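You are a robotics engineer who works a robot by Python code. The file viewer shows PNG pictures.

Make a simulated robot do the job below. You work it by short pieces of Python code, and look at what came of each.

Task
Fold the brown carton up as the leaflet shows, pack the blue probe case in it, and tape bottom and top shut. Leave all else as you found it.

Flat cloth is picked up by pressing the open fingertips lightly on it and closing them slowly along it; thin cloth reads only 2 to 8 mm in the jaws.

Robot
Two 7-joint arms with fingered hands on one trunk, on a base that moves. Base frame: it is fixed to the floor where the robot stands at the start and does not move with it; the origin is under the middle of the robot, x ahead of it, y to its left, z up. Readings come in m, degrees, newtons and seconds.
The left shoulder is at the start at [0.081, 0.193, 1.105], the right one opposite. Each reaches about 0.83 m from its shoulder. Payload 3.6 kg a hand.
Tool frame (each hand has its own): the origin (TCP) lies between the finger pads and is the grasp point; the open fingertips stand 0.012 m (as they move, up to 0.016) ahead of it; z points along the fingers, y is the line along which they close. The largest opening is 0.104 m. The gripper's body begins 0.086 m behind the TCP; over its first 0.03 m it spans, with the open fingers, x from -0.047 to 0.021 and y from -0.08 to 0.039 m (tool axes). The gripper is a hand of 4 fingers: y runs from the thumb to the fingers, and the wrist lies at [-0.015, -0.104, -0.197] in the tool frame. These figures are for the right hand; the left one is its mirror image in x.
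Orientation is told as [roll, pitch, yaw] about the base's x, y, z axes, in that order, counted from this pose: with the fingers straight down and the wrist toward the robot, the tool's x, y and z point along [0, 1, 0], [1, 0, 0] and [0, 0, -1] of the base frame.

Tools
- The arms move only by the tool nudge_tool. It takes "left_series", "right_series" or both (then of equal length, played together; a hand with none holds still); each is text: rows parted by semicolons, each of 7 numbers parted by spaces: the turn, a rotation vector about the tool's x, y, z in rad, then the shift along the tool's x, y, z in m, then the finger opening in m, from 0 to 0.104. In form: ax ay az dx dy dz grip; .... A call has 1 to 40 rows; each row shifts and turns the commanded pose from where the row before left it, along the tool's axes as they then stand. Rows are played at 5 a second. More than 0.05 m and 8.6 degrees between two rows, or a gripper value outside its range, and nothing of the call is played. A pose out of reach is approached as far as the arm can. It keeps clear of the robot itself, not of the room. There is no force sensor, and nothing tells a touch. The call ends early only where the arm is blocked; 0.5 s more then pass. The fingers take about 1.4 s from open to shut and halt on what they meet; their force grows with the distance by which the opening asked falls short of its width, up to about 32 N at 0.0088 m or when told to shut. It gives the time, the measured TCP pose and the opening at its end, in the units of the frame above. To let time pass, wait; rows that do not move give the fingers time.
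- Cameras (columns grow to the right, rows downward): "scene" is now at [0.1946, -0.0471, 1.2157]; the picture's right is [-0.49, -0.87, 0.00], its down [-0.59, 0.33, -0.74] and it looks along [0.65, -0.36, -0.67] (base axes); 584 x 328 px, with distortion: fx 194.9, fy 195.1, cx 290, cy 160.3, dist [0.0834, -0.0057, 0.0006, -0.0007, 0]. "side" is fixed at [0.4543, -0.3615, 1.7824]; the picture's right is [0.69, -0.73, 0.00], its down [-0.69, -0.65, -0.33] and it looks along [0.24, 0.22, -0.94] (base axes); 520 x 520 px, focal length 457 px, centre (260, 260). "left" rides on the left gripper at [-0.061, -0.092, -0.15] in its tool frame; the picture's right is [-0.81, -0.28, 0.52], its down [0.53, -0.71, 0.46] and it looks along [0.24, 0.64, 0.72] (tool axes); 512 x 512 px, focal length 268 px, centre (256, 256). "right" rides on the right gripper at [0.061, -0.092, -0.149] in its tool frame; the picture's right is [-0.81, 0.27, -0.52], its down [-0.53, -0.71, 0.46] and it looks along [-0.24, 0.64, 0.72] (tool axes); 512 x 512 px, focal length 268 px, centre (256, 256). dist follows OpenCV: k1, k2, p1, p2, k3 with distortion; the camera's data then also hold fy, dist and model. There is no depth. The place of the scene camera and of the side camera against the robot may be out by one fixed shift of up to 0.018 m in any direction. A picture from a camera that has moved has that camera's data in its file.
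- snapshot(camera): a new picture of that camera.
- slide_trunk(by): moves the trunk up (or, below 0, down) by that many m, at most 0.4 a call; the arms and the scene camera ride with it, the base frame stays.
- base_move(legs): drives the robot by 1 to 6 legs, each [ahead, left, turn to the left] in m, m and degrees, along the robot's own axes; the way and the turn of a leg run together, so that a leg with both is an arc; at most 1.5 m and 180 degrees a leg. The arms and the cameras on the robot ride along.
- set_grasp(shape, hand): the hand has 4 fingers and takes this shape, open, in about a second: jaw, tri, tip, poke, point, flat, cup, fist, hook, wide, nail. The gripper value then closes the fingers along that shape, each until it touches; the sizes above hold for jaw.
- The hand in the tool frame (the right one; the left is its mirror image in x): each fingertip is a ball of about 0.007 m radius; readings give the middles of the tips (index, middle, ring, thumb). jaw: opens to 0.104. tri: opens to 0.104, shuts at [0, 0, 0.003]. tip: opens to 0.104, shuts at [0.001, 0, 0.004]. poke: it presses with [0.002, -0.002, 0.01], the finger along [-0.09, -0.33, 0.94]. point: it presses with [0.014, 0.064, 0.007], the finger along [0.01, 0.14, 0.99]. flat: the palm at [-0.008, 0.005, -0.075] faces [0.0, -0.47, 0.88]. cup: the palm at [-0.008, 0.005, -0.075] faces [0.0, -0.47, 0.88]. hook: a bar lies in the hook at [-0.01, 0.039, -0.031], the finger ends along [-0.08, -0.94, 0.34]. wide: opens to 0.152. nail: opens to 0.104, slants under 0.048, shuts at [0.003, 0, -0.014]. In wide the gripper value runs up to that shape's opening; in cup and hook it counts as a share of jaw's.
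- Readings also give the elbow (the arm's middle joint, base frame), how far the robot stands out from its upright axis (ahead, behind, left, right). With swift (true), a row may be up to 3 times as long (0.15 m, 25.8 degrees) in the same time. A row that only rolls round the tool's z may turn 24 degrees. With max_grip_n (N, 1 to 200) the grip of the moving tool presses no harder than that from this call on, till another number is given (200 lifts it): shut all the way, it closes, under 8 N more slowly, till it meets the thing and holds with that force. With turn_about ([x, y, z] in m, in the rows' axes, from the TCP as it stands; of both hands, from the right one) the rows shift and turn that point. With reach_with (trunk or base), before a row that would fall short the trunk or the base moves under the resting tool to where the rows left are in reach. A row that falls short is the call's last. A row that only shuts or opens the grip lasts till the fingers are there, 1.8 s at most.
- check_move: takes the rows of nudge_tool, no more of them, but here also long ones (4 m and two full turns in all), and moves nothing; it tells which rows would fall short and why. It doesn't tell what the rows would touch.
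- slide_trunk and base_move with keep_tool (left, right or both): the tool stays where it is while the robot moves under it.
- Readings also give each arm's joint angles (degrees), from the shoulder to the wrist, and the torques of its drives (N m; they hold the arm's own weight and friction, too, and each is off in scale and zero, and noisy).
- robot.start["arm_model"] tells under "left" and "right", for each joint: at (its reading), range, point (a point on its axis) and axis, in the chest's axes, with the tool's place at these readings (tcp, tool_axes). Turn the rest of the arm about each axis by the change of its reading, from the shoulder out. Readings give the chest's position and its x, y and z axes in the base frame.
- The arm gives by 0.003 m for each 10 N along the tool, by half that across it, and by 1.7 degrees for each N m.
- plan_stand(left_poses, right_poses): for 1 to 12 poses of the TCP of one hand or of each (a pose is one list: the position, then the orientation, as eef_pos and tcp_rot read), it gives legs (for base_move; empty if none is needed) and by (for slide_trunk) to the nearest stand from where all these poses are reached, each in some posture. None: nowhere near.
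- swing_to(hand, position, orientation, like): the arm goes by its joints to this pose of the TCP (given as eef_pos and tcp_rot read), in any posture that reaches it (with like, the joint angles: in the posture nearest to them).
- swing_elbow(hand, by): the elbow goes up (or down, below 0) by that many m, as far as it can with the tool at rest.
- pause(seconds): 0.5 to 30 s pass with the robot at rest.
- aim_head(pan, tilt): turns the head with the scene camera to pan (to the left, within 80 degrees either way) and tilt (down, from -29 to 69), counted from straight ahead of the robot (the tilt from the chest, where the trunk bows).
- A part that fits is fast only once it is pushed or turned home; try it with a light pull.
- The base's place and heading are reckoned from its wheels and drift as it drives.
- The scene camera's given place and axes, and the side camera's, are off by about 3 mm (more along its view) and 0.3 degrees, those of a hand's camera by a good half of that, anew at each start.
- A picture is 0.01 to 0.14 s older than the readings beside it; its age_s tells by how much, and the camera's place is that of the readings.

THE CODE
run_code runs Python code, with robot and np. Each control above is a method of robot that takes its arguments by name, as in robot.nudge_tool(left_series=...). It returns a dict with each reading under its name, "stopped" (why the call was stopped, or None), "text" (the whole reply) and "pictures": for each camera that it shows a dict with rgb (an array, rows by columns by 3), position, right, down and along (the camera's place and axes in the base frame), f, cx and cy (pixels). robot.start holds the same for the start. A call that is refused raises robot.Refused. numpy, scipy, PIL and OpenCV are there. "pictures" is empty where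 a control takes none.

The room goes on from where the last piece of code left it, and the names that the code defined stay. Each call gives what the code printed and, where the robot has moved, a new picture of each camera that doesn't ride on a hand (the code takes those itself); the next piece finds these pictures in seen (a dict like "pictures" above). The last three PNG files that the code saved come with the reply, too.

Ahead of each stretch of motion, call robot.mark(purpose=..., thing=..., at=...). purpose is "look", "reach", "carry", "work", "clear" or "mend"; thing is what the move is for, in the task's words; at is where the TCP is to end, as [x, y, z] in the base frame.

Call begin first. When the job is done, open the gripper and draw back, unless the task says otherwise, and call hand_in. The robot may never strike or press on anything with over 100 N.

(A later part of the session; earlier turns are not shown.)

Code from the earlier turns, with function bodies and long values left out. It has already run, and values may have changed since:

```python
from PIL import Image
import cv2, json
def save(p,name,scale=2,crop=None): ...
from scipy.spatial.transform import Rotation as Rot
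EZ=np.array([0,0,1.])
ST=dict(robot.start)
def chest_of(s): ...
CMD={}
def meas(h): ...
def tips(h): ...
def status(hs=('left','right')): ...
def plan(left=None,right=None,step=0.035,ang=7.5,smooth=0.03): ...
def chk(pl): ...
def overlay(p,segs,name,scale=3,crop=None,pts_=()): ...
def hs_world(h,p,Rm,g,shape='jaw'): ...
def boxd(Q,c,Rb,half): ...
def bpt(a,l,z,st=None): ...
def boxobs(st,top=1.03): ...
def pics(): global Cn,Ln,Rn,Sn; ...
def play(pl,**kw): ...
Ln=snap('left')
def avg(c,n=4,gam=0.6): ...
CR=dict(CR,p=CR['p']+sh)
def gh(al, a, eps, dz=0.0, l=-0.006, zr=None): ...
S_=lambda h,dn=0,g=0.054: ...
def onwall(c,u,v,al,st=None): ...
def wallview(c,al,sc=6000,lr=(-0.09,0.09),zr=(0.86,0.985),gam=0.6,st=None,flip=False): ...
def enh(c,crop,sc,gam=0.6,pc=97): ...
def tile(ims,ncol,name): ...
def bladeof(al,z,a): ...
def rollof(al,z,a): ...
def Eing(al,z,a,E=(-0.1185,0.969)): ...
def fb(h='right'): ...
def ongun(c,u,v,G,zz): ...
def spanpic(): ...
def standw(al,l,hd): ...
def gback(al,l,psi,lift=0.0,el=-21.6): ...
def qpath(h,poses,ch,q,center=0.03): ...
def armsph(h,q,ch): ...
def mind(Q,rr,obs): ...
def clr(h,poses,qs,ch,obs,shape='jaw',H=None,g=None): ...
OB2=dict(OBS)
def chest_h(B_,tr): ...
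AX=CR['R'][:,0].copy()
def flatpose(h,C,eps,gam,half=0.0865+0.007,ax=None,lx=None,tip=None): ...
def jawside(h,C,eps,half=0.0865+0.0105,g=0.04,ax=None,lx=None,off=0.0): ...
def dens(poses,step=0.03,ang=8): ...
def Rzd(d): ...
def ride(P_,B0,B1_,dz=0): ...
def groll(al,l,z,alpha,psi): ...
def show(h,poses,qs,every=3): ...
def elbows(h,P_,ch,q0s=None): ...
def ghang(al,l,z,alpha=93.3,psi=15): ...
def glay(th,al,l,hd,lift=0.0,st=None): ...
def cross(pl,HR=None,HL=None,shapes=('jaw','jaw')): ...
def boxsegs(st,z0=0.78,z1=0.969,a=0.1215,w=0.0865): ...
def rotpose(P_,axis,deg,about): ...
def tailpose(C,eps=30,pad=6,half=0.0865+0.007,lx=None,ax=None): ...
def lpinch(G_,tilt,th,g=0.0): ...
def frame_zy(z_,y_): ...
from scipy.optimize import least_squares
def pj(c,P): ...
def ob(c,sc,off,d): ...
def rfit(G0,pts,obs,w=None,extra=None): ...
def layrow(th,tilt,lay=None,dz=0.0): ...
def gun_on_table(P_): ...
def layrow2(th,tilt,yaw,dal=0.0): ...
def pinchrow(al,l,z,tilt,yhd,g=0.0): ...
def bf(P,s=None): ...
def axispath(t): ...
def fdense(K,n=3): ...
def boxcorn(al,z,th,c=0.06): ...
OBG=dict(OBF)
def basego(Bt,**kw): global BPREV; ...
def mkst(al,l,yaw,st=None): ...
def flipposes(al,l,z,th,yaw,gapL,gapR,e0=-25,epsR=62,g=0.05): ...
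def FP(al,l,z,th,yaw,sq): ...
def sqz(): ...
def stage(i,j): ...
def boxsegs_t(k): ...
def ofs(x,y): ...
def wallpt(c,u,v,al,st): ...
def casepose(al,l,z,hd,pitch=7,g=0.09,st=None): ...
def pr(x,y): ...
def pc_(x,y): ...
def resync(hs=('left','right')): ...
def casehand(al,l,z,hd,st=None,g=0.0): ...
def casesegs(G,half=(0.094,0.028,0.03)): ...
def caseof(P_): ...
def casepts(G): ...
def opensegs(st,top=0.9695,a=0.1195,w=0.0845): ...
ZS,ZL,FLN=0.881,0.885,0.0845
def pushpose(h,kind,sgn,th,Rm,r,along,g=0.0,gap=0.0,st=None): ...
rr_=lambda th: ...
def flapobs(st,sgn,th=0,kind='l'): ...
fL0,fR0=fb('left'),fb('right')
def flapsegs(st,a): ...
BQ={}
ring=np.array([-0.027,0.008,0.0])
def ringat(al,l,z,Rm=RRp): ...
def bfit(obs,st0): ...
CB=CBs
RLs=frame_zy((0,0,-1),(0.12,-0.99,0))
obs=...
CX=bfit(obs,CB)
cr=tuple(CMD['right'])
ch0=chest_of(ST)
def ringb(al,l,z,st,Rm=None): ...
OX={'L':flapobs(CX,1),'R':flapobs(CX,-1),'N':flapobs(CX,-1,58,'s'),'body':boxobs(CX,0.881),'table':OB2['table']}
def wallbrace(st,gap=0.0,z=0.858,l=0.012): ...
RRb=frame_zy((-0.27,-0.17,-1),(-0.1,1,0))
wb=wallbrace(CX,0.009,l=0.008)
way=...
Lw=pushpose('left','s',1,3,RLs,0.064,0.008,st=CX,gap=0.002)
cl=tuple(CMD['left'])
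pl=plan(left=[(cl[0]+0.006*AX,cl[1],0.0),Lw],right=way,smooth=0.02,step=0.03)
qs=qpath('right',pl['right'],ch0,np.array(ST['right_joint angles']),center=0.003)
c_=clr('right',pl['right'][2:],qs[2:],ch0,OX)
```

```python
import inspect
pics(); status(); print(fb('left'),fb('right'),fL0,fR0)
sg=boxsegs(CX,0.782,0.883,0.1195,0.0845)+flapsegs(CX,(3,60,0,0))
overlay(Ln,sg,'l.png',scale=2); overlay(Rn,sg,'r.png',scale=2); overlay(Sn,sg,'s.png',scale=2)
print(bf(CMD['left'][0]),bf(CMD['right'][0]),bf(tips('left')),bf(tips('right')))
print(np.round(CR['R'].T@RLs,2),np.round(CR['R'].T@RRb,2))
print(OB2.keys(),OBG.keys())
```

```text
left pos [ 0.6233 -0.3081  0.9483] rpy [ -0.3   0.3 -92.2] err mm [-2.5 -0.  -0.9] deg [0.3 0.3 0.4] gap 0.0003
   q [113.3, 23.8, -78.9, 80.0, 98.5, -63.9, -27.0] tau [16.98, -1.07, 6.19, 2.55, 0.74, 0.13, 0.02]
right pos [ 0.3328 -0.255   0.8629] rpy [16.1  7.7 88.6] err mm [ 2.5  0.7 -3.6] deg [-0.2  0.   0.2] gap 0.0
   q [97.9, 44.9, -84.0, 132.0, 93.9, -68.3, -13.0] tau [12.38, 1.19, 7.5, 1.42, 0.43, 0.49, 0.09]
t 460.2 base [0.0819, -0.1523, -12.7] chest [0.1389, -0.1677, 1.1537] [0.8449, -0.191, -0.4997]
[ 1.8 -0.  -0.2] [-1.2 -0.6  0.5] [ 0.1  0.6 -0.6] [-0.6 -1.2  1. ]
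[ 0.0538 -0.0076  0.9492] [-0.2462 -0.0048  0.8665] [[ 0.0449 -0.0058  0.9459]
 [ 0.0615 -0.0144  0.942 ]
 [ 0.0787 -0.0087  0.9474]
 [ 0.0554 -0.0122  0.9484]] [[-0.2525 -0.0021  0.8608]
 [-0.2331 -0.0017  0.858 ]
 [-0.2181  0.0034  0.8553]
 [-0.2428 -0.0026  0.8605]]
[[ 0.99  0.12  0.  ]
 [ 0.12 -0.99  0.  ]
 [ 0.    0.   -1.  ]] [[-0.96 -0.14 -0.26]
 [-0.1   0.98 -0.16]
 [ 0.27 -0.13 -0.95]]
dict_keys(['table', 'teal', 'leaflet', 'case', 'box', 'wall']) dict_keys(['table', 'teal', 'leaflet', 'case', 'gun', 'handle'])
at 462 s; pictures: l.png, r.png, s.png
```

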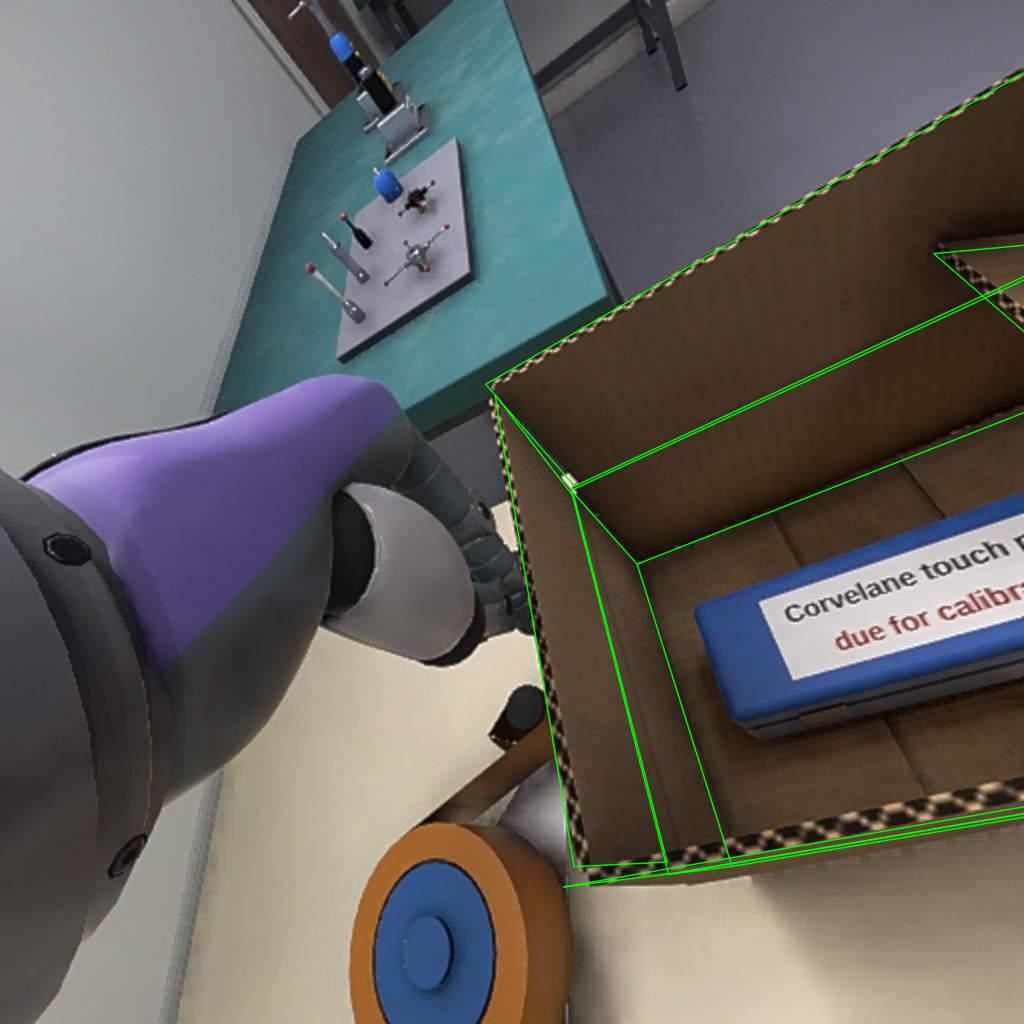

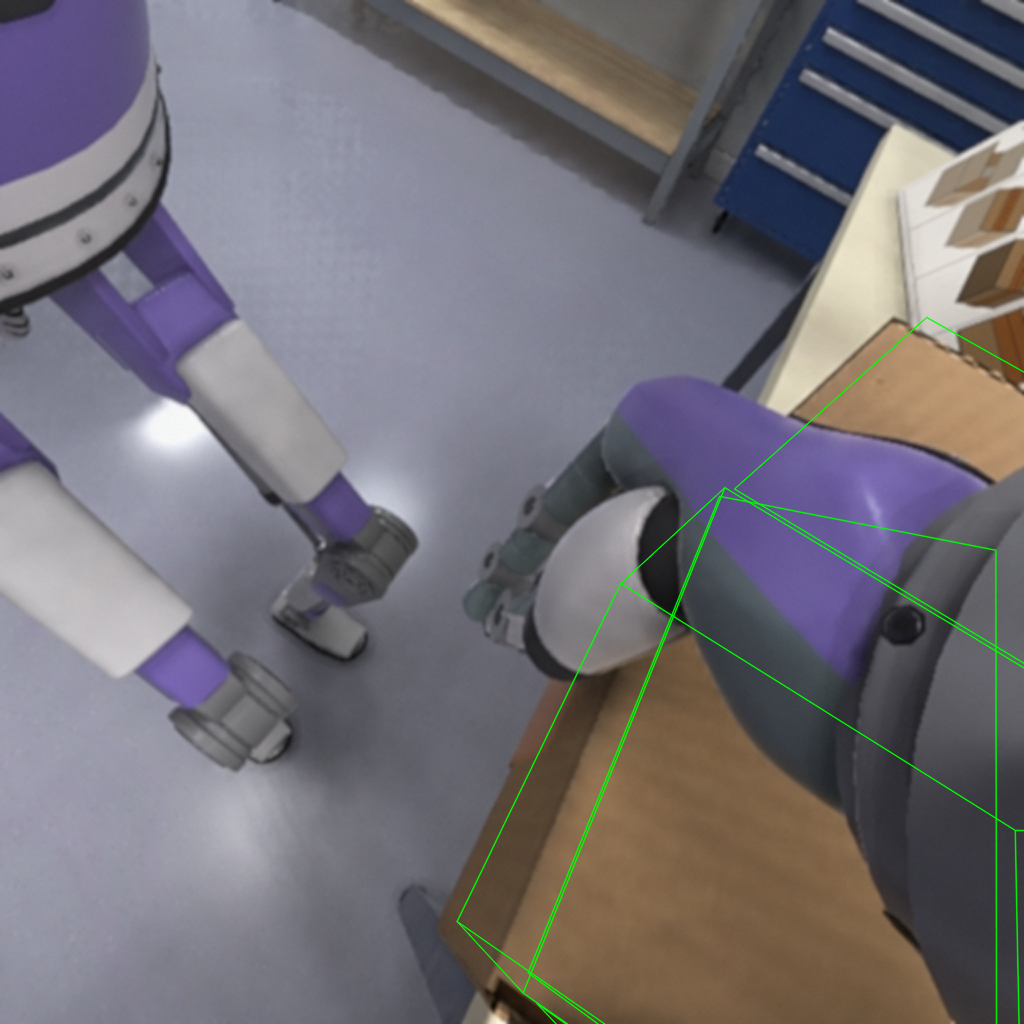

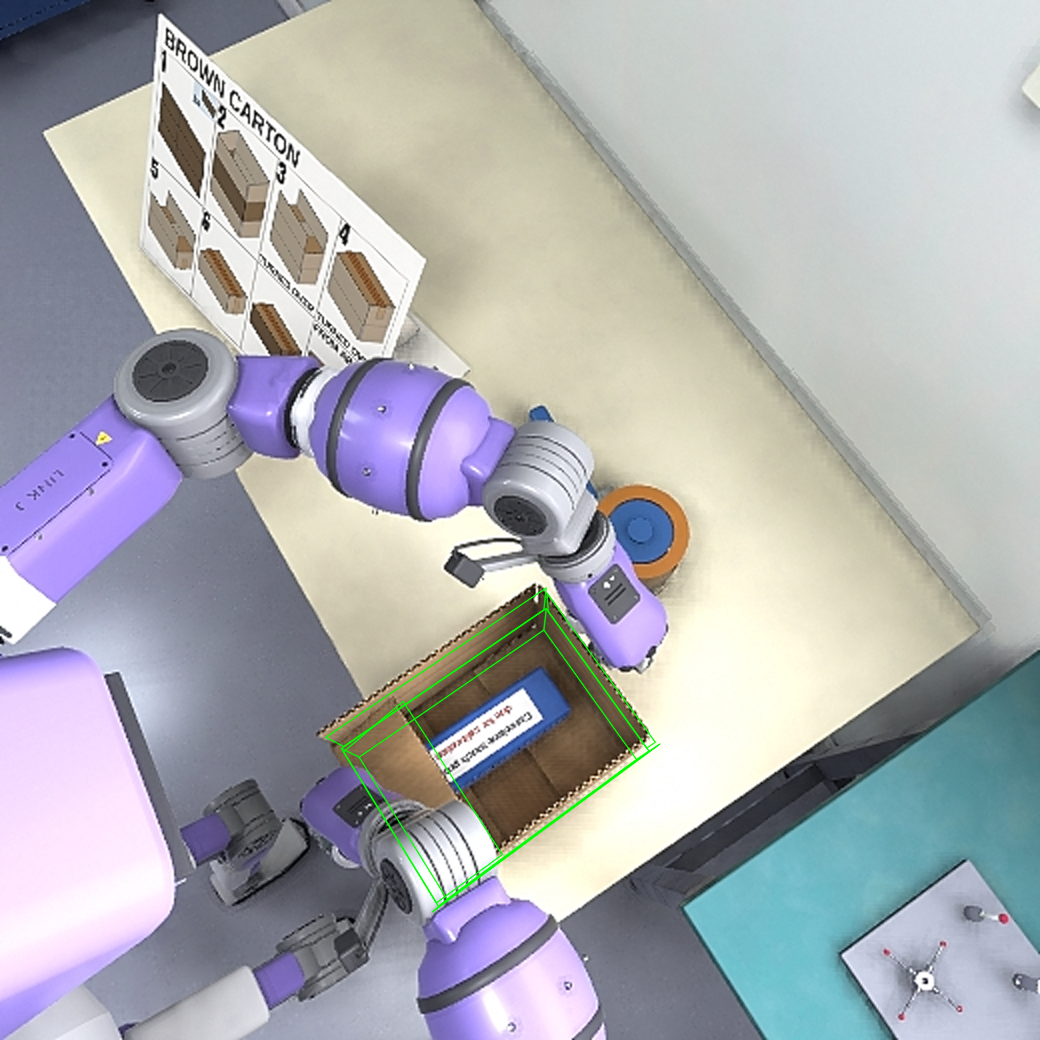

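```python
axX=CX['R'][:,0]
def stat(s): return {'p':CX['p']+axX*0.043*s,'R':CX['R']}
N=10
Lp=[pushpose('left','s',1,3+42*k/N,RLs,0.064,0.008,st=stat(k/N),gap=-0.001) for k in range(1,N+1)]
Rp=[(CMD['right'][0]+axX*(0.002+0.043*k/N),CMD['right'][1],0.0) for k in range(1,N+1)]
CY=stat(1)
ths=np.arange(52,111,7.25)
Lq=[pushpose('left','s',1,t,RLs,0.064-0.002*(t-45)/65,0.008-0.02*np.clip((t-60)/45,0,1),st=CY,gap=-0.001) for t in ths]
ch=chest_of(ST)
ql=qpath('left',Lp+Lq,ch,np.array(ST['left_joint angles'])); show('left',Lp+Lq,ql,2)
qr=qpath('right',Rp,ch,np.array(ST['right_joint angles'])); show('right',Rp,qr,3)
for P_,q,t in zip(Lq,ql[N:],ths):
    print(round(t),clr('left',[P_],[q],ch,{'lf':flapobs(CY,1,0),'rf':flapobs(CY,-1,0),'nf':flapobs(CY,-1,60,'s'),'leaf':OBG['leaflet'],'gun':OBG['gun']}))
A=np.vstack([armsph('left',ql[-1][0],ch)[0],hs_world('left',*Lq[-1])[0]]);ra=np.r_[armsph('left',ql[-1][0],ch)[1],hs_world('left',*Lq[-1])[1]]
B=np.vstack([armsph('right',qr[-1][0],ch)[0],hs_world('right',*Rp[-1])[0]]);rb=np.r_[armsph('right',qr[-1][0],ch)[1],hs_world('right',*Rp[-1])[1]]
print((np.linalg.norm(A[:,None]-B[None],axis=2)-ra[:,None]-rb[None]).min())
Q,rr=hs_world('right',*Rp[-1]); print(mind(Q,rr,{'lf':flapobs(CY,1,0),'rf':flapobs(CY,-1,0),'nf':flapobs(CY,-1,60,'s')}))
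d=boxd(Q,*(np.r_[CY['p'][:2],0.8305],CY['R'],np.array([0.1215,0.0865,0.0505])))-rr; o=np.argsort(d)[:4]; print(np.round(d[o],4),bf(Q[o],CY),rr[o])
```

```text
left 0 [ 0.05  -0.008  0.949] e 0.000 m 44 [106  22 -68  81  91 -71 -27] el [-0.12  0.32  1.08] wr [0.05 0.1  1.15]
left 2 [ 0.05  -0.007  0.949] e 0.000 m 43 [106  22 -67  81  90 -71 -27] el [-0.12  0.32  1.08] wr [0.05 0.1  1.15]
left 4 [ 0.049 -0.007  0.947] e 0.000 m 43 [105  22 -67  81  90 -71 -27] el [-0.12  0.32  1.08] wr [0.05 0.1  1.14]
left 6 [ 0.048 -0.007  0.944] e 0.000 m 43 [105  22 -67  81  89 -71 -27] el [-0.12  0.32  1.08] wr [0.05 0.1  1.14]
left 8 [ 0.049 -0.007  0.939] e 0.000 m 44 [104  22 -67  81  89 -71 -27] el [-0.13  0.32  1.07] wr [0.05 0.1  1.14]
left 10 [ 0.043 -0.007  0.931] e 0.000 m 44 [103  23 -67  83  88 -70 -26] el [-0.13  0.32  1.07] wr [0.05 0.1  1.13]
left 12 [ 0.032 -0.01   0.919] e 0.000 m 46 [102  24 -68  86  87 -69 -24] el [-0.13  0.33  1.06] wr [0.03 0.1  1.12]
left 14 [ 0.022 -0.015  0.903] e 0.000 m 46 [100  24 -68  88  84 -67 -23] el [-0.13  0.33  1.05] wr [0.02 0.09 1.1 ]
left 16 [ 0.012 -0.021  0.887] e 0.000 m 46 [ 98  24 -69  90  82 -66 -21] el [-0.14  0.33  1.04] wr [0.01 0.08 1.08]
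left 18 [ 0.004 -0.025  0.87 ] e 0.000 m 46 [ 96  24 -70  91  80 -65 -20] el [-0.14  0.33  1.03] wr [0.01 0.08 1.07]
left 18 [ 0.004 -0.025  0.87 ] e 0.000 m 46 [ 96  24 -70  91  80 -65 -20] el [-0.14  0.33  1.03] wr [0.01 0.08 1.07]
right 0 [-0.24  -0.005  0.866] e 0.000 m 12 [ 94  45 -79 131  93 -71 -13] el [-0.23 -0.35  1.04] wr [-0.16 -0.07  1.06]
right 3 [-0.227 -0.006  0.866] e 0.000 m 15 [ 94  44 -79 129  95 -72 -15] el [-0.23 -0.35  1.04] wr [-0.15 -0.07  1.06]
right 6 [-0.214 -0.006  0.866] e 0.000 m 18 [ 95  43 -78 126  96 -73 -17] el [-0.23 -0.35  1.04] wr [-0.13 -0.08  1.06]
right 9 [-0.201 -0.007  0.866] e 0.000 m 20 [ 95  43 -78 123  97 -73 -20] el [-0.23 -0.35  1.05] wr [-0.12 -0.08  1.06]
right 9 [-0.201 -0.007  0.866] e 0.000 m 20 [ 95  43 -78 123  97 -73 -20] el [-0.23 -0.35  1.05] wr [-0.12 -0.08  1.06]
52 {('hand', 'lf'): (0.032, 0), ('hand', 'rf'): (0.047, 0)}
59 {('hand', 'lf'): (0.032, 0), ('hand', 'rf'): (0.047, 0)}
66 {('hand', 'lf'): (0.034, 0), ('hand', 'rf'): (0.044, 0)}
74 {('hand', 'lf'): (0.035, 0), ('hand', 'rf'): (0.041, 0), ('arm', 'lf'): (0.056, 0)}
81 {('hand', 'lf'): (0.035, 0), ('hand', 'rf'): (0.038, 0), ('arm', 'lf'): (0.048, 0)}
88 {('hand', 'lf'): (0.029, 0), ('hand', 'rf'): (0.035, 0), ('arm', 'lf'): (0.04, 0)}
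96 {('hand', 'lf'): (0.023, 0), ('hand', 'rf'): (0.031, 0), ('arm', 'lf'): (0.033, 0)}
103 {('hand', 'lf'): (0.017, 0), ('hand', 'rf'): (0.028, 0), ('arm', 'lf'): (0.026, 0)}
110 {('hand', 'lf'): (0.011, 0), ('hand', 'rf'): (0.027, 0), ('arm', 'lf'): (0.019, 0)}
0.06770344823169674
{'lf': 0.032, 'rf': 0.016, 'nf': 0.007}
[0.007  0.0083 0.0125 0.0173] [[-0.1366  0.0385  0.8888]
 [-0.1388  0.0231  0.8733]
 [-0.141   0.0077  0.8578]
 [-0.1315  0.0384  0.9064]] [0.01  0.009 0.007 0.01 ]
at 462 s; pictures: none, as the robot has not moved
```

```python
lxX=CX['R'][:,1]
N=10
Lp=[pushpose('left','s',1,3+42*k/N,RLs,0.064,0.008+0.019*min(1,k/3),st=stat(k/N),gap=-0.001) for k in range(1,N+1)]
Rp=[(CMD['right'][0]+axX*(0.002+0.043*k/N)-lxX*0.008*min(1,k/3),CMD['right'][1],0.0) for k in range(1,N+1)]
Q,rr=hs_world('right',*Rp[-1]); print(mind(Q+axX*0.007,rr,{'lf':flapobs(CY,1,0),'rf':flapobs(CY,-1,0),'nf':flapobs(CY,-1,60,'s')}))
Q,rr=hs_world('left',*Lp[-1]); print(mind(Q,rr,{'lf':flapobs(CY,1,0)}))
robot.mark(purpose='work',thing='brown carton: far short top flap',at=Lp[-1][0].tolist())
r=play({'left':Lp[:6],'right':Rp[:6]})
status(); print(fb('left'),fb('right'))
pics()
sg=boxsegs(stat(0.6),0.782,0.883,0.1195,0.0845)+flapsegs(stat(0.6),(28,60,0,0))
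overlay(Ln,sg,'l.png',scale=2); overlay(Sn,sg,'s.png',scale=3,crop=(120,240,400,500))
```

```text
{'lf': 0.039, 'rf': 0.01, 'nf': 0.001}
{'lf': 0.013}
left pos [ 0.6319 -0.2879  0.951 ] rpy [  0.1  -0.1 -91.4] err mm [7.2 0.5 5.6] deg [-0.1 -0.1  1.2] gap 0.0003
   q [112.6, 26.8, -77.8, 81.1, 98.8, -64.3, -28.3] tau [8.88, -5.14, 0.55, 9.47, 4.09, -3.37, 0.55]
right pos [ 0.3437 -0.2671  0.8657] rpy [16.4  7.4 91.1] err mm [-12.1   2.3  -0.8] deg [0.1 0.3 2.7] gap 0.0
   q [98.1, 45.4, -83.0, 128.6, 97.4, -70.3, -19.3] tau [21.07, 7.32, 16.73, -7.32, -6.4, 2.29, 0.16]
t 464.1 base [0.0818, -0.1523, -12.7] chest [0.1385, -0.1663, 1.153] [0.8453, -0.191, -0.499]
[23.6  0.1  8. ] [-33.3   0.5  -3.2]
at 464 s; pictures: scene, side, l.png, s.png
```

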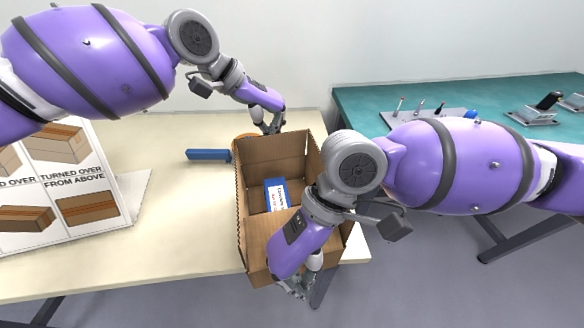

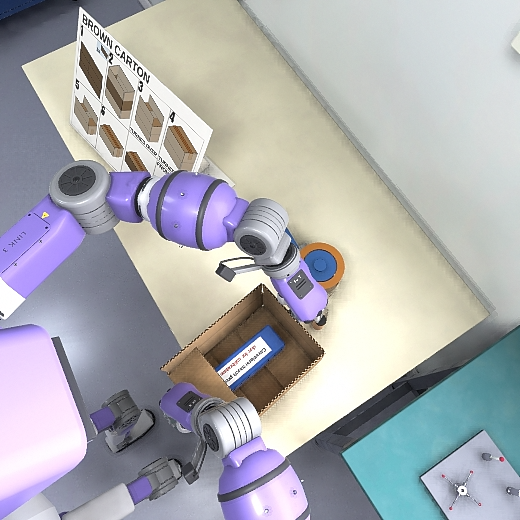

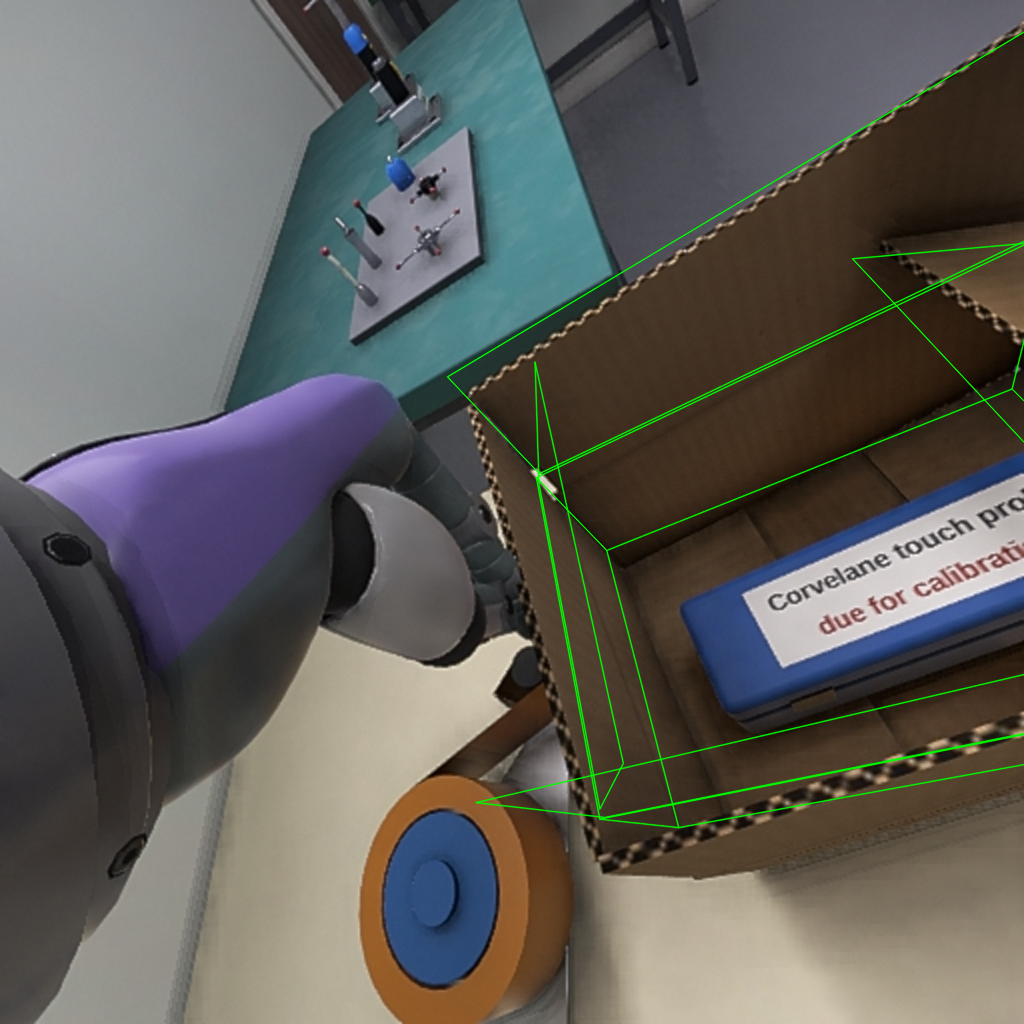

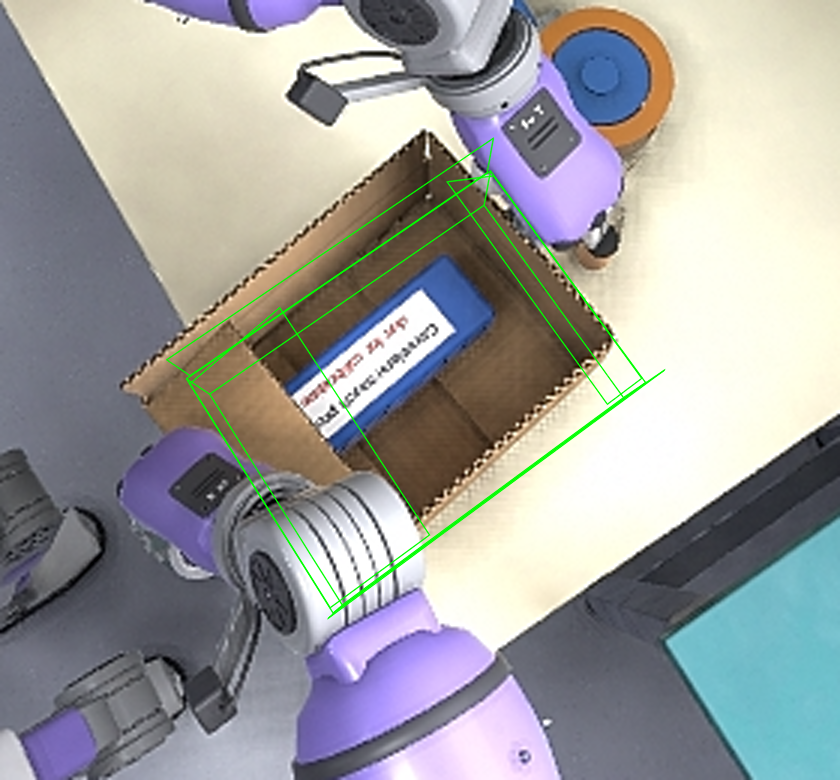

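```python
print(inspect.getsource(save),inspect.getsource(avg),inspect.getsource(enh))
pics()
def big(c,name,scale,crop=None,gam=0.7):
    im=np.asarray(c['rgb']).astype(float)
    if crop: im=im[crop[1]:crop[3],crop[0]:crop[2]]
    im=(255*(im/255)**gam).astype(np.uint8)
    Image.fromarray(cv2.resize(im,None,fx=scale,fy=scale,interpolation=cv2.INTER_CUBIC)).save(name)
big(Ln,'l.png',3,(200,160,512,470)); big(Cn,'c.png',5,(200,100,400,310)); big(Rn,'r.png',2)
print(BQ)
```

```text
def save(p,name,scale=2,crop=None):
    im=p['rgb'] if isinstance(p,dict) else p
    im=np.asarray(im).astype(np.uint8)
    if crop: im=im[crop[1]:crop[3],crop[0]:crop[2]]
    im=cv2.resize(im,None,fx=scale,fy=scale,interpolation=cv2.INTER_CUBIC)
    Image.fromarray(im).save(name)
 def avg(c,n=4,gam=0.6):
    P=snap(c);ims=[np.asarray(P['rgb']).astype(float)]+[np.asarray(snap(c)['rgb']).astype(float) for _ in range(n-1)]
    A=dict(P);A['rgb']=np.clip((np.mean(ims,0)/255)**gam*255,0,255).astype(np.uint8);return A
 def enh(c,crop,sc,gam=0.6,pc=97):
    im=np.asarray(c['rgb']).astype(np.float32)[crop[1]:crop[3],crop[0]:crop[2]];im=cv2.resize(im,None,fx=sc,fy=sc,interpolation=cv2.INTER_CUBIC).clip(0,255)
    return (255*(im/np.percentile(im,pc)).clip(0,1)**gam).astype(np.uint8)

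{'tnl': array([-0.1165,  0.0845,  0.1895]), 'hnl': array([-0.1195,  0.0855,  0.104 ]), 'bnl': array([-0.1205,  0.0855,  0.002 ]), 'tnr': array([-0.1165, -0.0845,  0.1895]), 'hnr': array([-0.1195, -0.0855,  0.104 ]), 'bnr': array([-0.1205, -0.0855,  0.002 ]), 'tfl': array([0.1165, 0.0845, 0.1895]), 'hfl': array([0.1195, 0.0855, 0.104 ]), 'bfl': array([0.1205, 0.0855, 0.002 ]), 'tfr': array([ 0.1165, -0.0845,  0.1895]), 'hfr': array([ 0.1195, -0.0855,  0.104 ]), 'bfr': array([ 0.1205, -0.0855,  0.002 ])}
at 466 s; pictures: l.png, c.png, r.png
```

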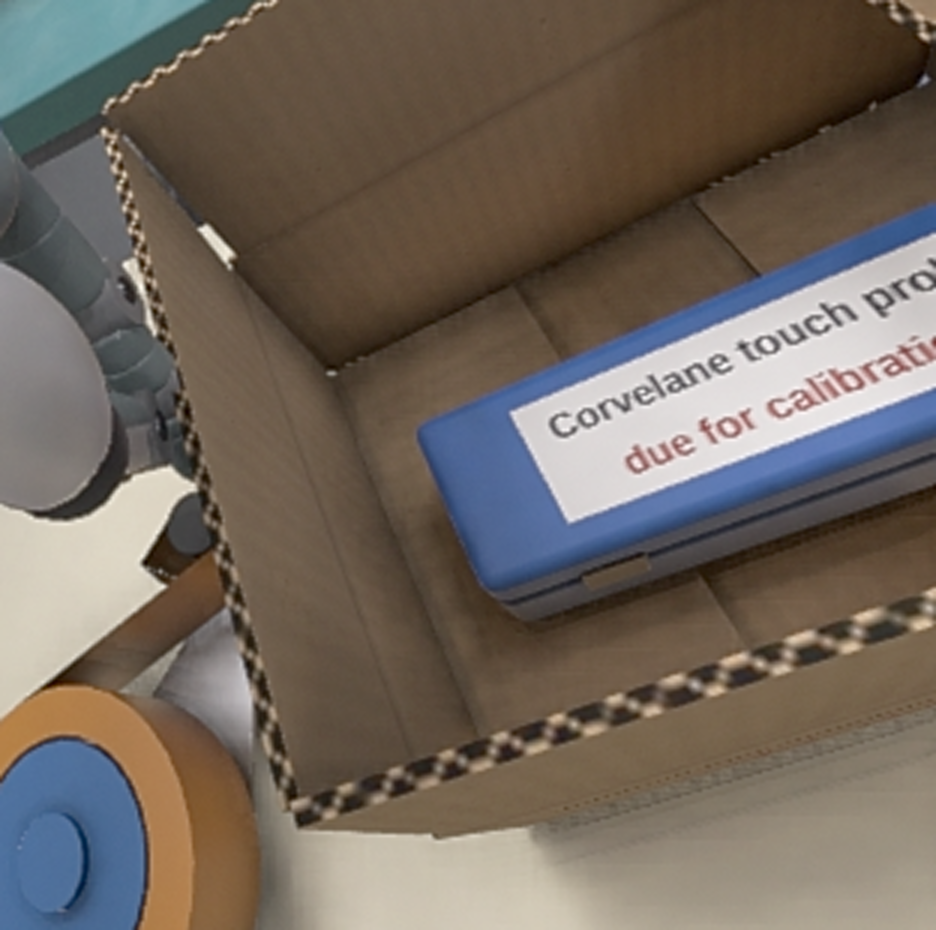

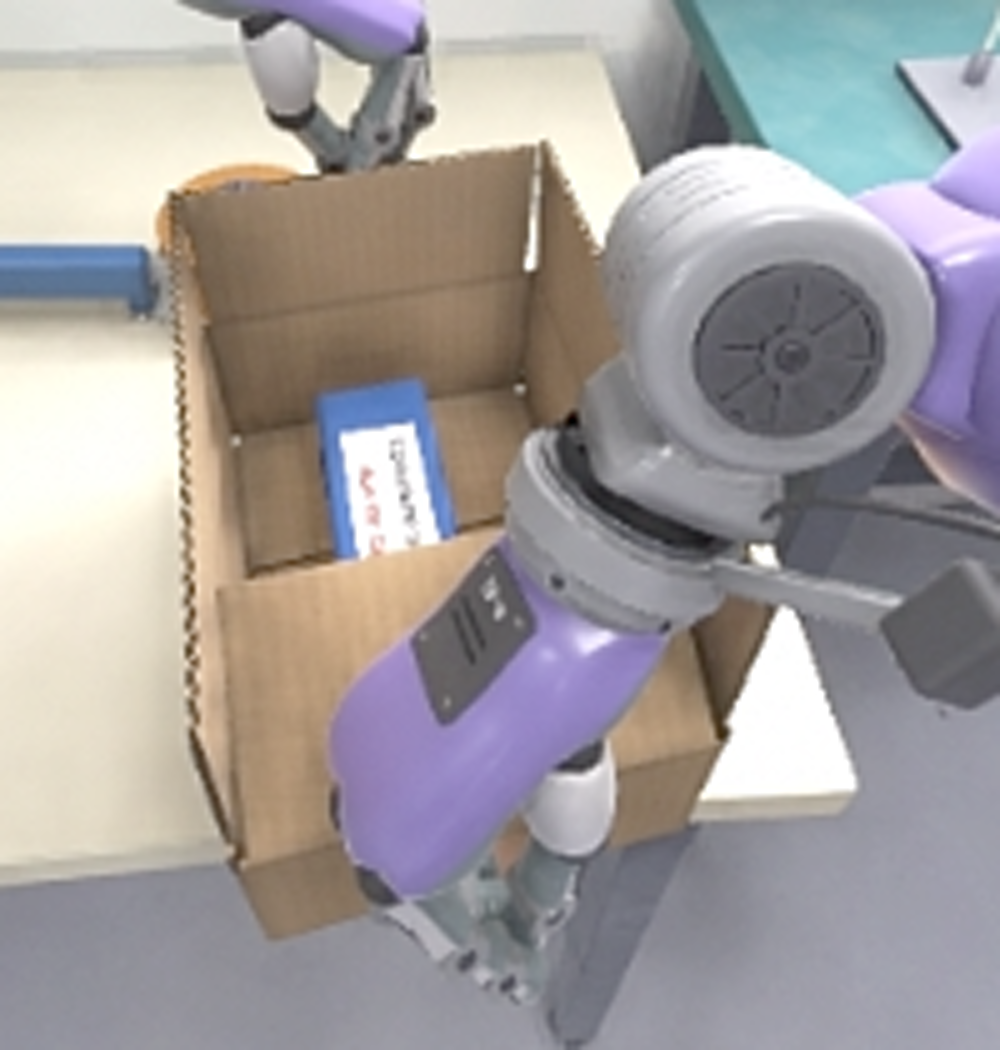

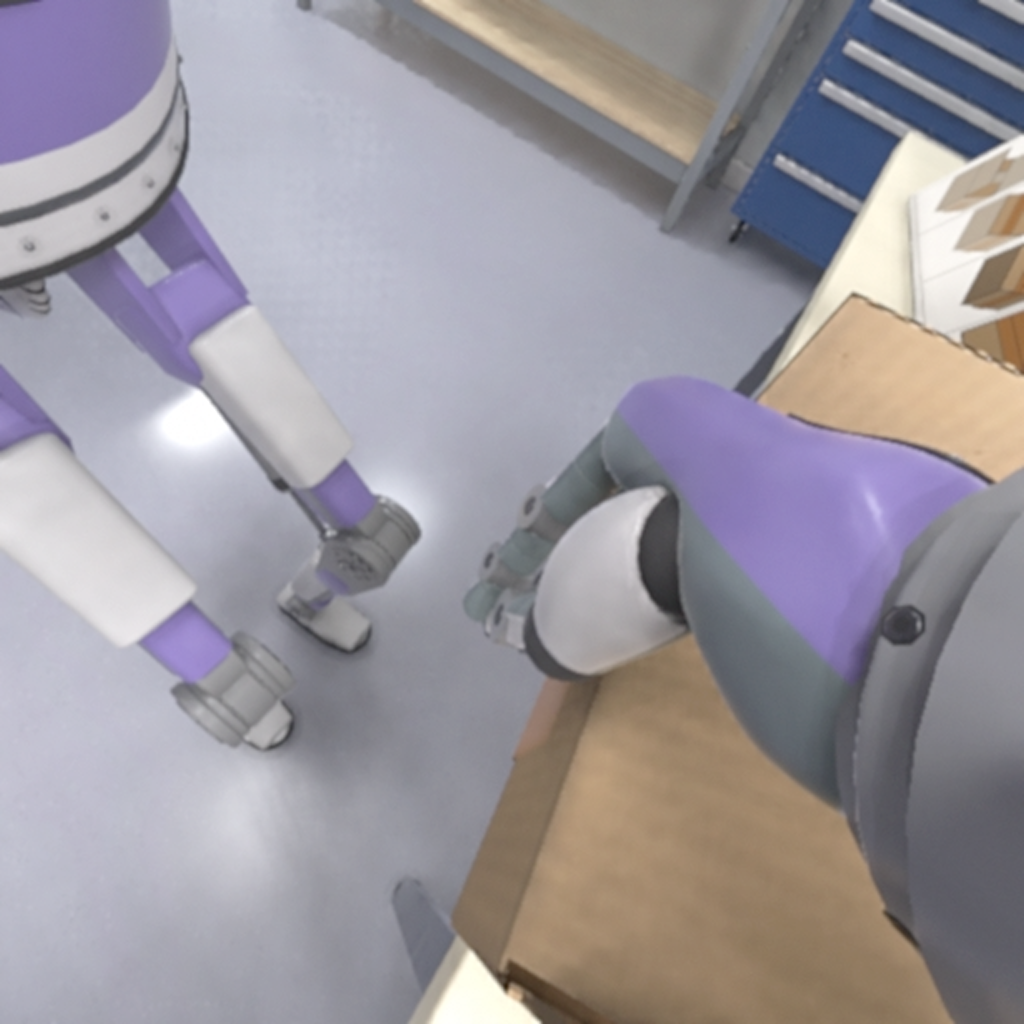

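```python
def bq(k,x):
    aL,aR,aF=np.radians(x[6:9])
    if k in('tfl','tnl'): return np.array([0.1165*(1 if k[1]=='f' else -1),0.0845-FLN*np.sin(aL),0.105+FLN*np.cos(aL)])
    if k in('tfr','tnr'): return np.array([0.1165*(1 if k[1]=='f' else -1),-0.0845+FLN*np.sin(aR),0.105+FLN*np.cos(aR)])
    if k in('sfl','sfr'): return np.array([0.1195-FLN*np.sin(aF),0.081*(1 if k[2]=='l' else -1),0.101+FLN*np.cos(aF)])
    if k[0]=='i': return np.array([0.1185*(1 if k[1]=='f' else -1),0.0835*(1 if k[2]=='l' else -1),0.008])
    return BQ[k]
def pose6(x):
    st=mkst(x[0],x[1],x[2]); Rm=st['R']@Rot.from_euler('yx',[x[3],x[4]],degrees=True).as_matrix()
    return np.r_[st['p'][:2],0.78+x[5]],Rm
def fit6(obs,x0):
    def rs(x):
        p_,Rm=pose6(x); r_=[]
        for c,k,u,v in obs: r_+=list(pj(c,p_+Rm@bq(k,x))[0]-[u,v])
        return np.array(r_+list(0.02*np.array(x[6:9])))
    so=least_squares(rs,x0,loss='soft_l1',x_scale=[.003,.003,1,1,1,.003,1,1,1]); print(np.round(so.x,4)); print([(o[1],np.round(so.fun[2*i:2*i+2],1).tolist()) for i,o in enumerate(obs)]); return so.x
oL=ob(Ln,3,(200,160),{'tfr':(107,108),'sfr':(110,128),'tfl':(298,815),'hfr':(228,260),'ifr':(332,372),'hfl':(435,835)})
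oC=ob(Cn,5,(200,100),{'tfl':(172,195),'sfr':(538,146),'tfr':(546,143),'hfr':(533,268),'hfl':(207,323),'ifl':(236,440),'ifr':(520,388),'hnl':(236,865),'bnl':(270,938),'hnr':(724,740),'bnr':(697,824),'tnl':(192,735)})
x0=[-0.07,0,-2,-4,0,0.005,0,0,0]
xa=fit6(oC,x0); xb=fit6(oL+oC,x0)
p_,Rm=pose6(xb)
for k in ['bnl','bnr','bfl','bfr']: print(k,bf(p_+Rm@BQ[k]))
```

```text
[-0.0678 -0.0007  3.6301 -0.9258 -0.4018  0.0017  0.7805  0.172   0.4335]
[('tfl', [-0.0, -0.4]), ('sfr', [-0.2, 0.1]), ('tfr', [-0.0, -0.3]), ('hfr', [0.4, 0.5]), ('hfl', [-0.8, 0.2]), ('ifl', [0.4, 0.0]), ('ifr', [0.5, 0.1]), ('hnl', [-0.4, -2.0]), ('bnl', [0.7, 0.2]), ('hnr', [0.5, -1.6]), ('bnr', [-3.3, 1.2]), ('tnl', [0.2, 1.1])]
[-0.0686 -0.0006  3.7226 -1.6934 -0.5354  0.0003  2.1874  0.9434  0.6118]
[('tfr', [-0.6, -0.1]), ('sfr', [-0.6, -0.8]), ('tfl', [-1.2, 0.5]), ('hfr', [0.9, 0.5]), ('ifr', [-0.9, -0.2]), ('hfl', [-0.2, 0.1]), ('tfl', [0.6, 0.5]), ('sfr', [-0.1, 0.9]), ('tfr', [-0.5, 0.5]), ('hfr', [0.4, 1.0]), ('hfl', [-1.0, 0.9]), ('ifl', [0.2, 0.3]), ('ifr', [0.4, 0.2]), ('hnl', [-0.1, 0.3]), ('bnl', [0.9, 1.2]), ('hnr', [0.5, 0.2]), ('bnr', [-3.3, 1.9]), ('tnl', [2.0, 4.4])]
bnl [-0.1944  0.0769  0.778 ]
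bnr [-0.1833 -0.0937  0.7796]
bfl [0.046  0.0926 0.7851]
bfr [ 0.0571 -0.078   0.7867]
at 466 s; pictures: none, as the robot has not moved
```

```python
CJ=mkst(-0.0686,-0.0006,3.7)
pm,Rm_=meas('right'); Q,rr=hs_world('right',pm,Rm_,0.0)
d=boxd(Q,*(np.r_[CJ['p'][:2],0.8305],CJ['R'],np.array([0.1215,0.0865,0.0505])))-rr; o=np.argsort(d)[:4]; print(np.round(d[o],4),bf(Q[o],CJ))
print(mind(Q,rr,{'lf':flapobs(CJ,1,0),'rf':flapobs(CJ,-1,0),'nf':flapobs(CJ,-1,60,'s')}))
pm,Rm_=meas('left'); Q,rr=hs_world('left',pm,Rm_,0.0); print(mind(Q,rr,{'ff':flapobs(CJ,1,0.6,'s')}))
CY=mkst(-0.035,0.001,3.0)
def Rphi(phi,st,tilt=0):
    y=st['R']@np.array([np.cos(np.radians(phi)),np.sin(np.radians(phi)),0]); Rm=frame_zy(-EZ,y)
    return Rm@Rot.from_euler('x',tilt,degrees=True).as_matrix()
def cornerpose(st,phi,g,z,gl,gf,tilt=0,aL=1.5,aF=0.5):
    Rm=Rphi(phi,st,tilt); x=np.array([0.10,0.03])
    def f(x):
        Q,rr=hs_world('left',bpt(x[0],x[1],z,st),Rm,g)
        return np.array([(boxd(Q[15:20],*flapobs(st,1,aL))-rr[15:20]).min()-gl,(boxd(Q[:15],*flapobs(st,1,aF,'s'))-rr[:15]).min()-gf])
    x=np.array([0.125,0.02])
    for i in range(12):
        e=f(x); x=x+np.array([-e[1],e[0]])*0.8
    return (bpt(x[0],x[1],z,st),Rm,g)
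for phi,g in [(-50,0.06),(-55,0.06),(-60,0.06),(-55,0.045),(-62,0.075)]:
    P_=cornerpose(CY,phi,g,0.951,0.003,0.003); Q,rr=hs_world('left',*P_)
    dd=boxd(Q,*flapobs(CY,1,1.5))-rr; i=dd.argmin()
    print(phi,g,bf(P_[0],CY),'tips',bf(Q[[0,5,10,15]],CY).tolist(),'lf contact',i,bf(Q[i],CY),round(dd[i],4),'thumb-ff',round((boxd(Q[15:20],*flapobs(CY,1,0.5,'s'))-rr[15:20]).min(),3))
```

```text
[0.0014 0.0034 0.0086 0.0148] [[-0.1306  0.0374  0.8879]
 [-0.1339  0.0222  0.8724]
 [-0.1371  0.0069  0.8569]
 [-0.1254  0.0369  0.9054]]
{'lf': 0.033, 'rf': 0.013, 'nf': 0.001}
{'ff': -0.008}
-50 0.06 [0.1175 0.0329 0.951 ] tips [[0.1314, -0.0025, 0.947], [0.146, 0.0062, 0.947], [0.1607, 0.0148, 0.951], [0.0985, 0.0652, 0.948]] lf contact 16 [0.0966 0.0683 0.9675] 0.003 thumb-ff 0.011
-55 0.06 [0.1209 0.0312 0.951 ] tips [[0.1316, -0.0052, 0.947], [0.1469, 0.0021, 0.947], [0.1623, 0.0094, 0.951], [0.1047, 0.0651, 0.948]] lf contact 16 [0.1031 0.0683 0.9675] 0.003 thumb-ff 0.005
-60 0.06 [0.1243 0.0298 0.951 ] tips [[0.1318, -0.0074, 0.947], [0.1477, -0.0015, 0.947], [0.1636, 0.0045, 0.951], [0.1112, 0.0649, 0.948]] lf contact 16 [0.1099 0.0683 0.9675] 0.003 thumb-ff -0.002
-55 0.045 [0.1234 0.0363 0.951 ] tips [[0.1309, 0.0066, 0.947], [0.1463, 0.014, 0.947], [0.1616, 0.0213, 0.951], [0.1105, 0.0634, 0.948]] lf contact 16 [0.1081 0.0683 0.9675] 0.003 thumb-ff -0.001
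-62 0.075 [0.1241 0.024  0.951 ] tips [[0.1327, -0.0206, 0.947], [0.1488, -0.0152, 0.947], [0.1649, -0.0098, 0.951], [0.1098, 0.0667, 0.948]] lf contact 16 [0.1093 0.0683 0.9675] 0.003 thumb-ff -0.001
at 466 s; pictures: none, as the robot has not moved
```

```python
CY=mkst(-0.036,-0.003,0.5)
Pc=cornerpose(CY,-48,0.06,0.951,0.008,0.007)
L0=tuple(CMD['left']); R0=tuple(CMD['right']); aJ=CJ['R'][:,0]
La=[(L0[0]+aJ*0.013,L0[1],0.0),(L0[0]+aJ*0.030+EZ*0.002,L0[1],0.0)]
Lb=(L0[0]+aJ*0.046+EZ*0.03,L0[1],0.0)
Ltop=(Pc[0]+EZ*0.045,Pc[1],0.06)
sv=list(CMD['left']); CMD['left']=list(La[-1])
pl=plan(left=[Lb,(Lb[0]+EZ*0.018+aJ*0.002,Rphi(-72,CY),0.012),Ltop],step=0.02,ang=6,smooth=0.01)['left']; CMD['left']=sv
Lp=La+list(pl); n=len(Lp)
Rp=[(R0[0]+aJ*0.0195*np.clip((k-2)/4,0,1),R0[1],0.0) for k in range(n)]
for k in range(n):
    s=[0.3,0.45,0.45,0.58,0.72,0.86,1][min(k,6)]; st=mkst(-0.0686+0.033*s,-0.0006-0.002*s,3.7-3*s)
    Q,rr=hs_world('left',*Lp[k]); print(k,bf(Lp[k][0]),round(Lp[k][2],3),mind(Q,rr,{'ff':flapobs(st,1,0,'s'),'lf':flapobs(st,1,1.5)}))
ql=qpath('left',Lp+[Pc],chest_of(ST),np.array(ST['left_joint angles'])); show('left',Lp+[Pc],ql,4)
print(chk({'left':Lp,'right':Rp}))
```

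```text
0 [0.0625 0.0124 0.9454] 0.0 {'ff': -0.01, 'lf': 0.032}
1 [0.0795 0.0135 0.9474] 0.0 {'ff': -0.001, 'lf': 0.033}
2 [0.0885 0.0141 0.9632] 0.0 {'ff': 0.009, 'lf': 0.043}
3 [0.0955 0.0146 0.9799] 0.003 {'ff': 0.015, 'lf': 0.053}
4 [0.0962 0.0157 0.9936] 0.016 {'ff': 0.022, 'lf': 0.052}
5 [0.0932 0.0185 0.9942] 0.027 {'ff': 0.02, 'lf': 0.042}
6 [0.0901 0.0212 0.9948] 0.038 {'ff': 0.019, 'lf': 0.033}
7 [0.087  0.024  0.9954] 0.049 {'ff': 0.021, 'lf': 0.028}
8 [0.0839 0.0267 0.996 ] 0.06 {'ff': 0.023, 'lf': 0.024}
left 0 [0.062 0.012 0.945] e 0.000 m 43 [106  24 -67  78  92 -72 -31] el [-0.13  0.33  1.08] wr [0.06 0.12 1.14]
left 4 [0.096 0.016 0.994] e 0.000 m 39 [111  20 -64  68  92 -76 -31] el [-0.12  0.31  1.11] wr [0.09 0.12 1.19]
left 8 [0.084 0.027 0.996] e 0.000 m 44 [112  27 -68  86  79 -70   2] el [-0.13  0.34  1.11] wr [0.04 0.12 1.19]
left 9 [0.084 0.027 0.951] e 0.000 m 47 [106  27 -68  87  76 -67   1] el [-0.13  0.35  1.08] wr [0.04 0.12 1.15]
check 9 rows: every row is in reach
left fingertips at the last pose, as now bent (base frame): [[0.652, -0.275, 0.995], [0.672, -0.284, 0.989], [0.686, -0.272, 0.994], [0.665, -0.283, 0.996]]
right fingertips at the last pose, as now bent (base frame): [[0.367, -0.269, 0.863], [0.386, -0.272, 0.86], [0.4, -0.267, 0.856], [0.377, -0.271, 0.863]]
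True
at 468 s; pictures: scene, side
```

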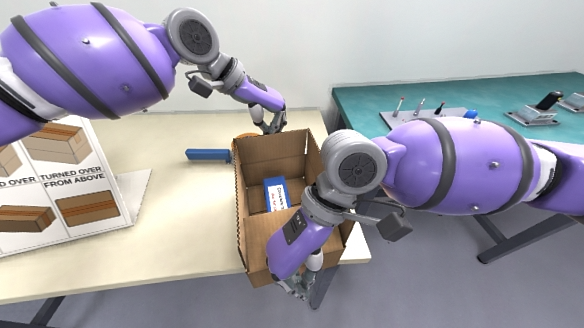

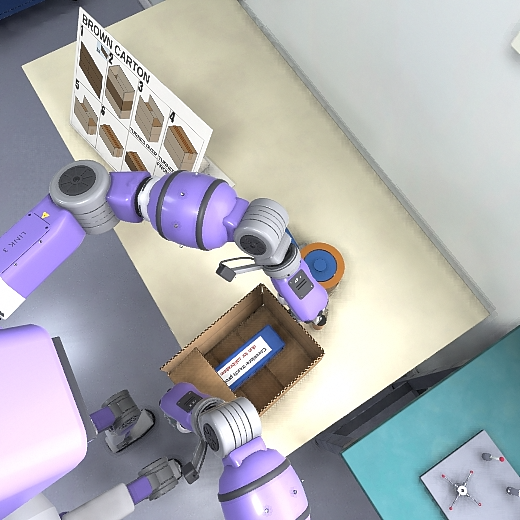

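```python
robot.mark(purpose='mend',thing='brown carton: far short flap caught on the long flap',at=Lp[-1][0].tolist())
r=play({'left':Lp,'right':Rp})
status(); print(fb('left'),fb('right'))
pics()
big(Ln,'l.png',2); big(Cn,'c.png',5,(200,90,400,300))
```

```text
left pos [ 0.6581 -0.2808  0.9955] rpy [  0.    0.2 -66.3] err mm [-3.  -1.6 -0.5] deg [0.2 0.1 0.2] gap 0.0487
   q [120.1, 29.4, -80.8, 86.7, 87.0, -62.5, 4.2] tau [16.7, -0.54, 6.56, 1.66, 0.31, 0.54, 0.03]
right pos [ 0.376  -0.2713  0.866 ] rpy [16.1  7.6 88.4] err mm [ 0.8  0.1 -0.5] deg [-0.1  0.   0. ] gap 0.0
   q [98.8, 44.1, -81.6, 123.0, 99.0, -71.1, -21.2] tau [13.47, 2.53, 8.23, 1.0, 0.22, 0.41, 0.15]
t 470.6 base [0.0818, -0.1523, -12.7] chest [0.1385, -0.1674, 1.1531] [0.8445, -0.1908, -0.5005]
[ 0.4  0.7 -0.2] [-2.   0.1  0.6]
at 471 s; pictures: scene, side, l.png, c.png
```

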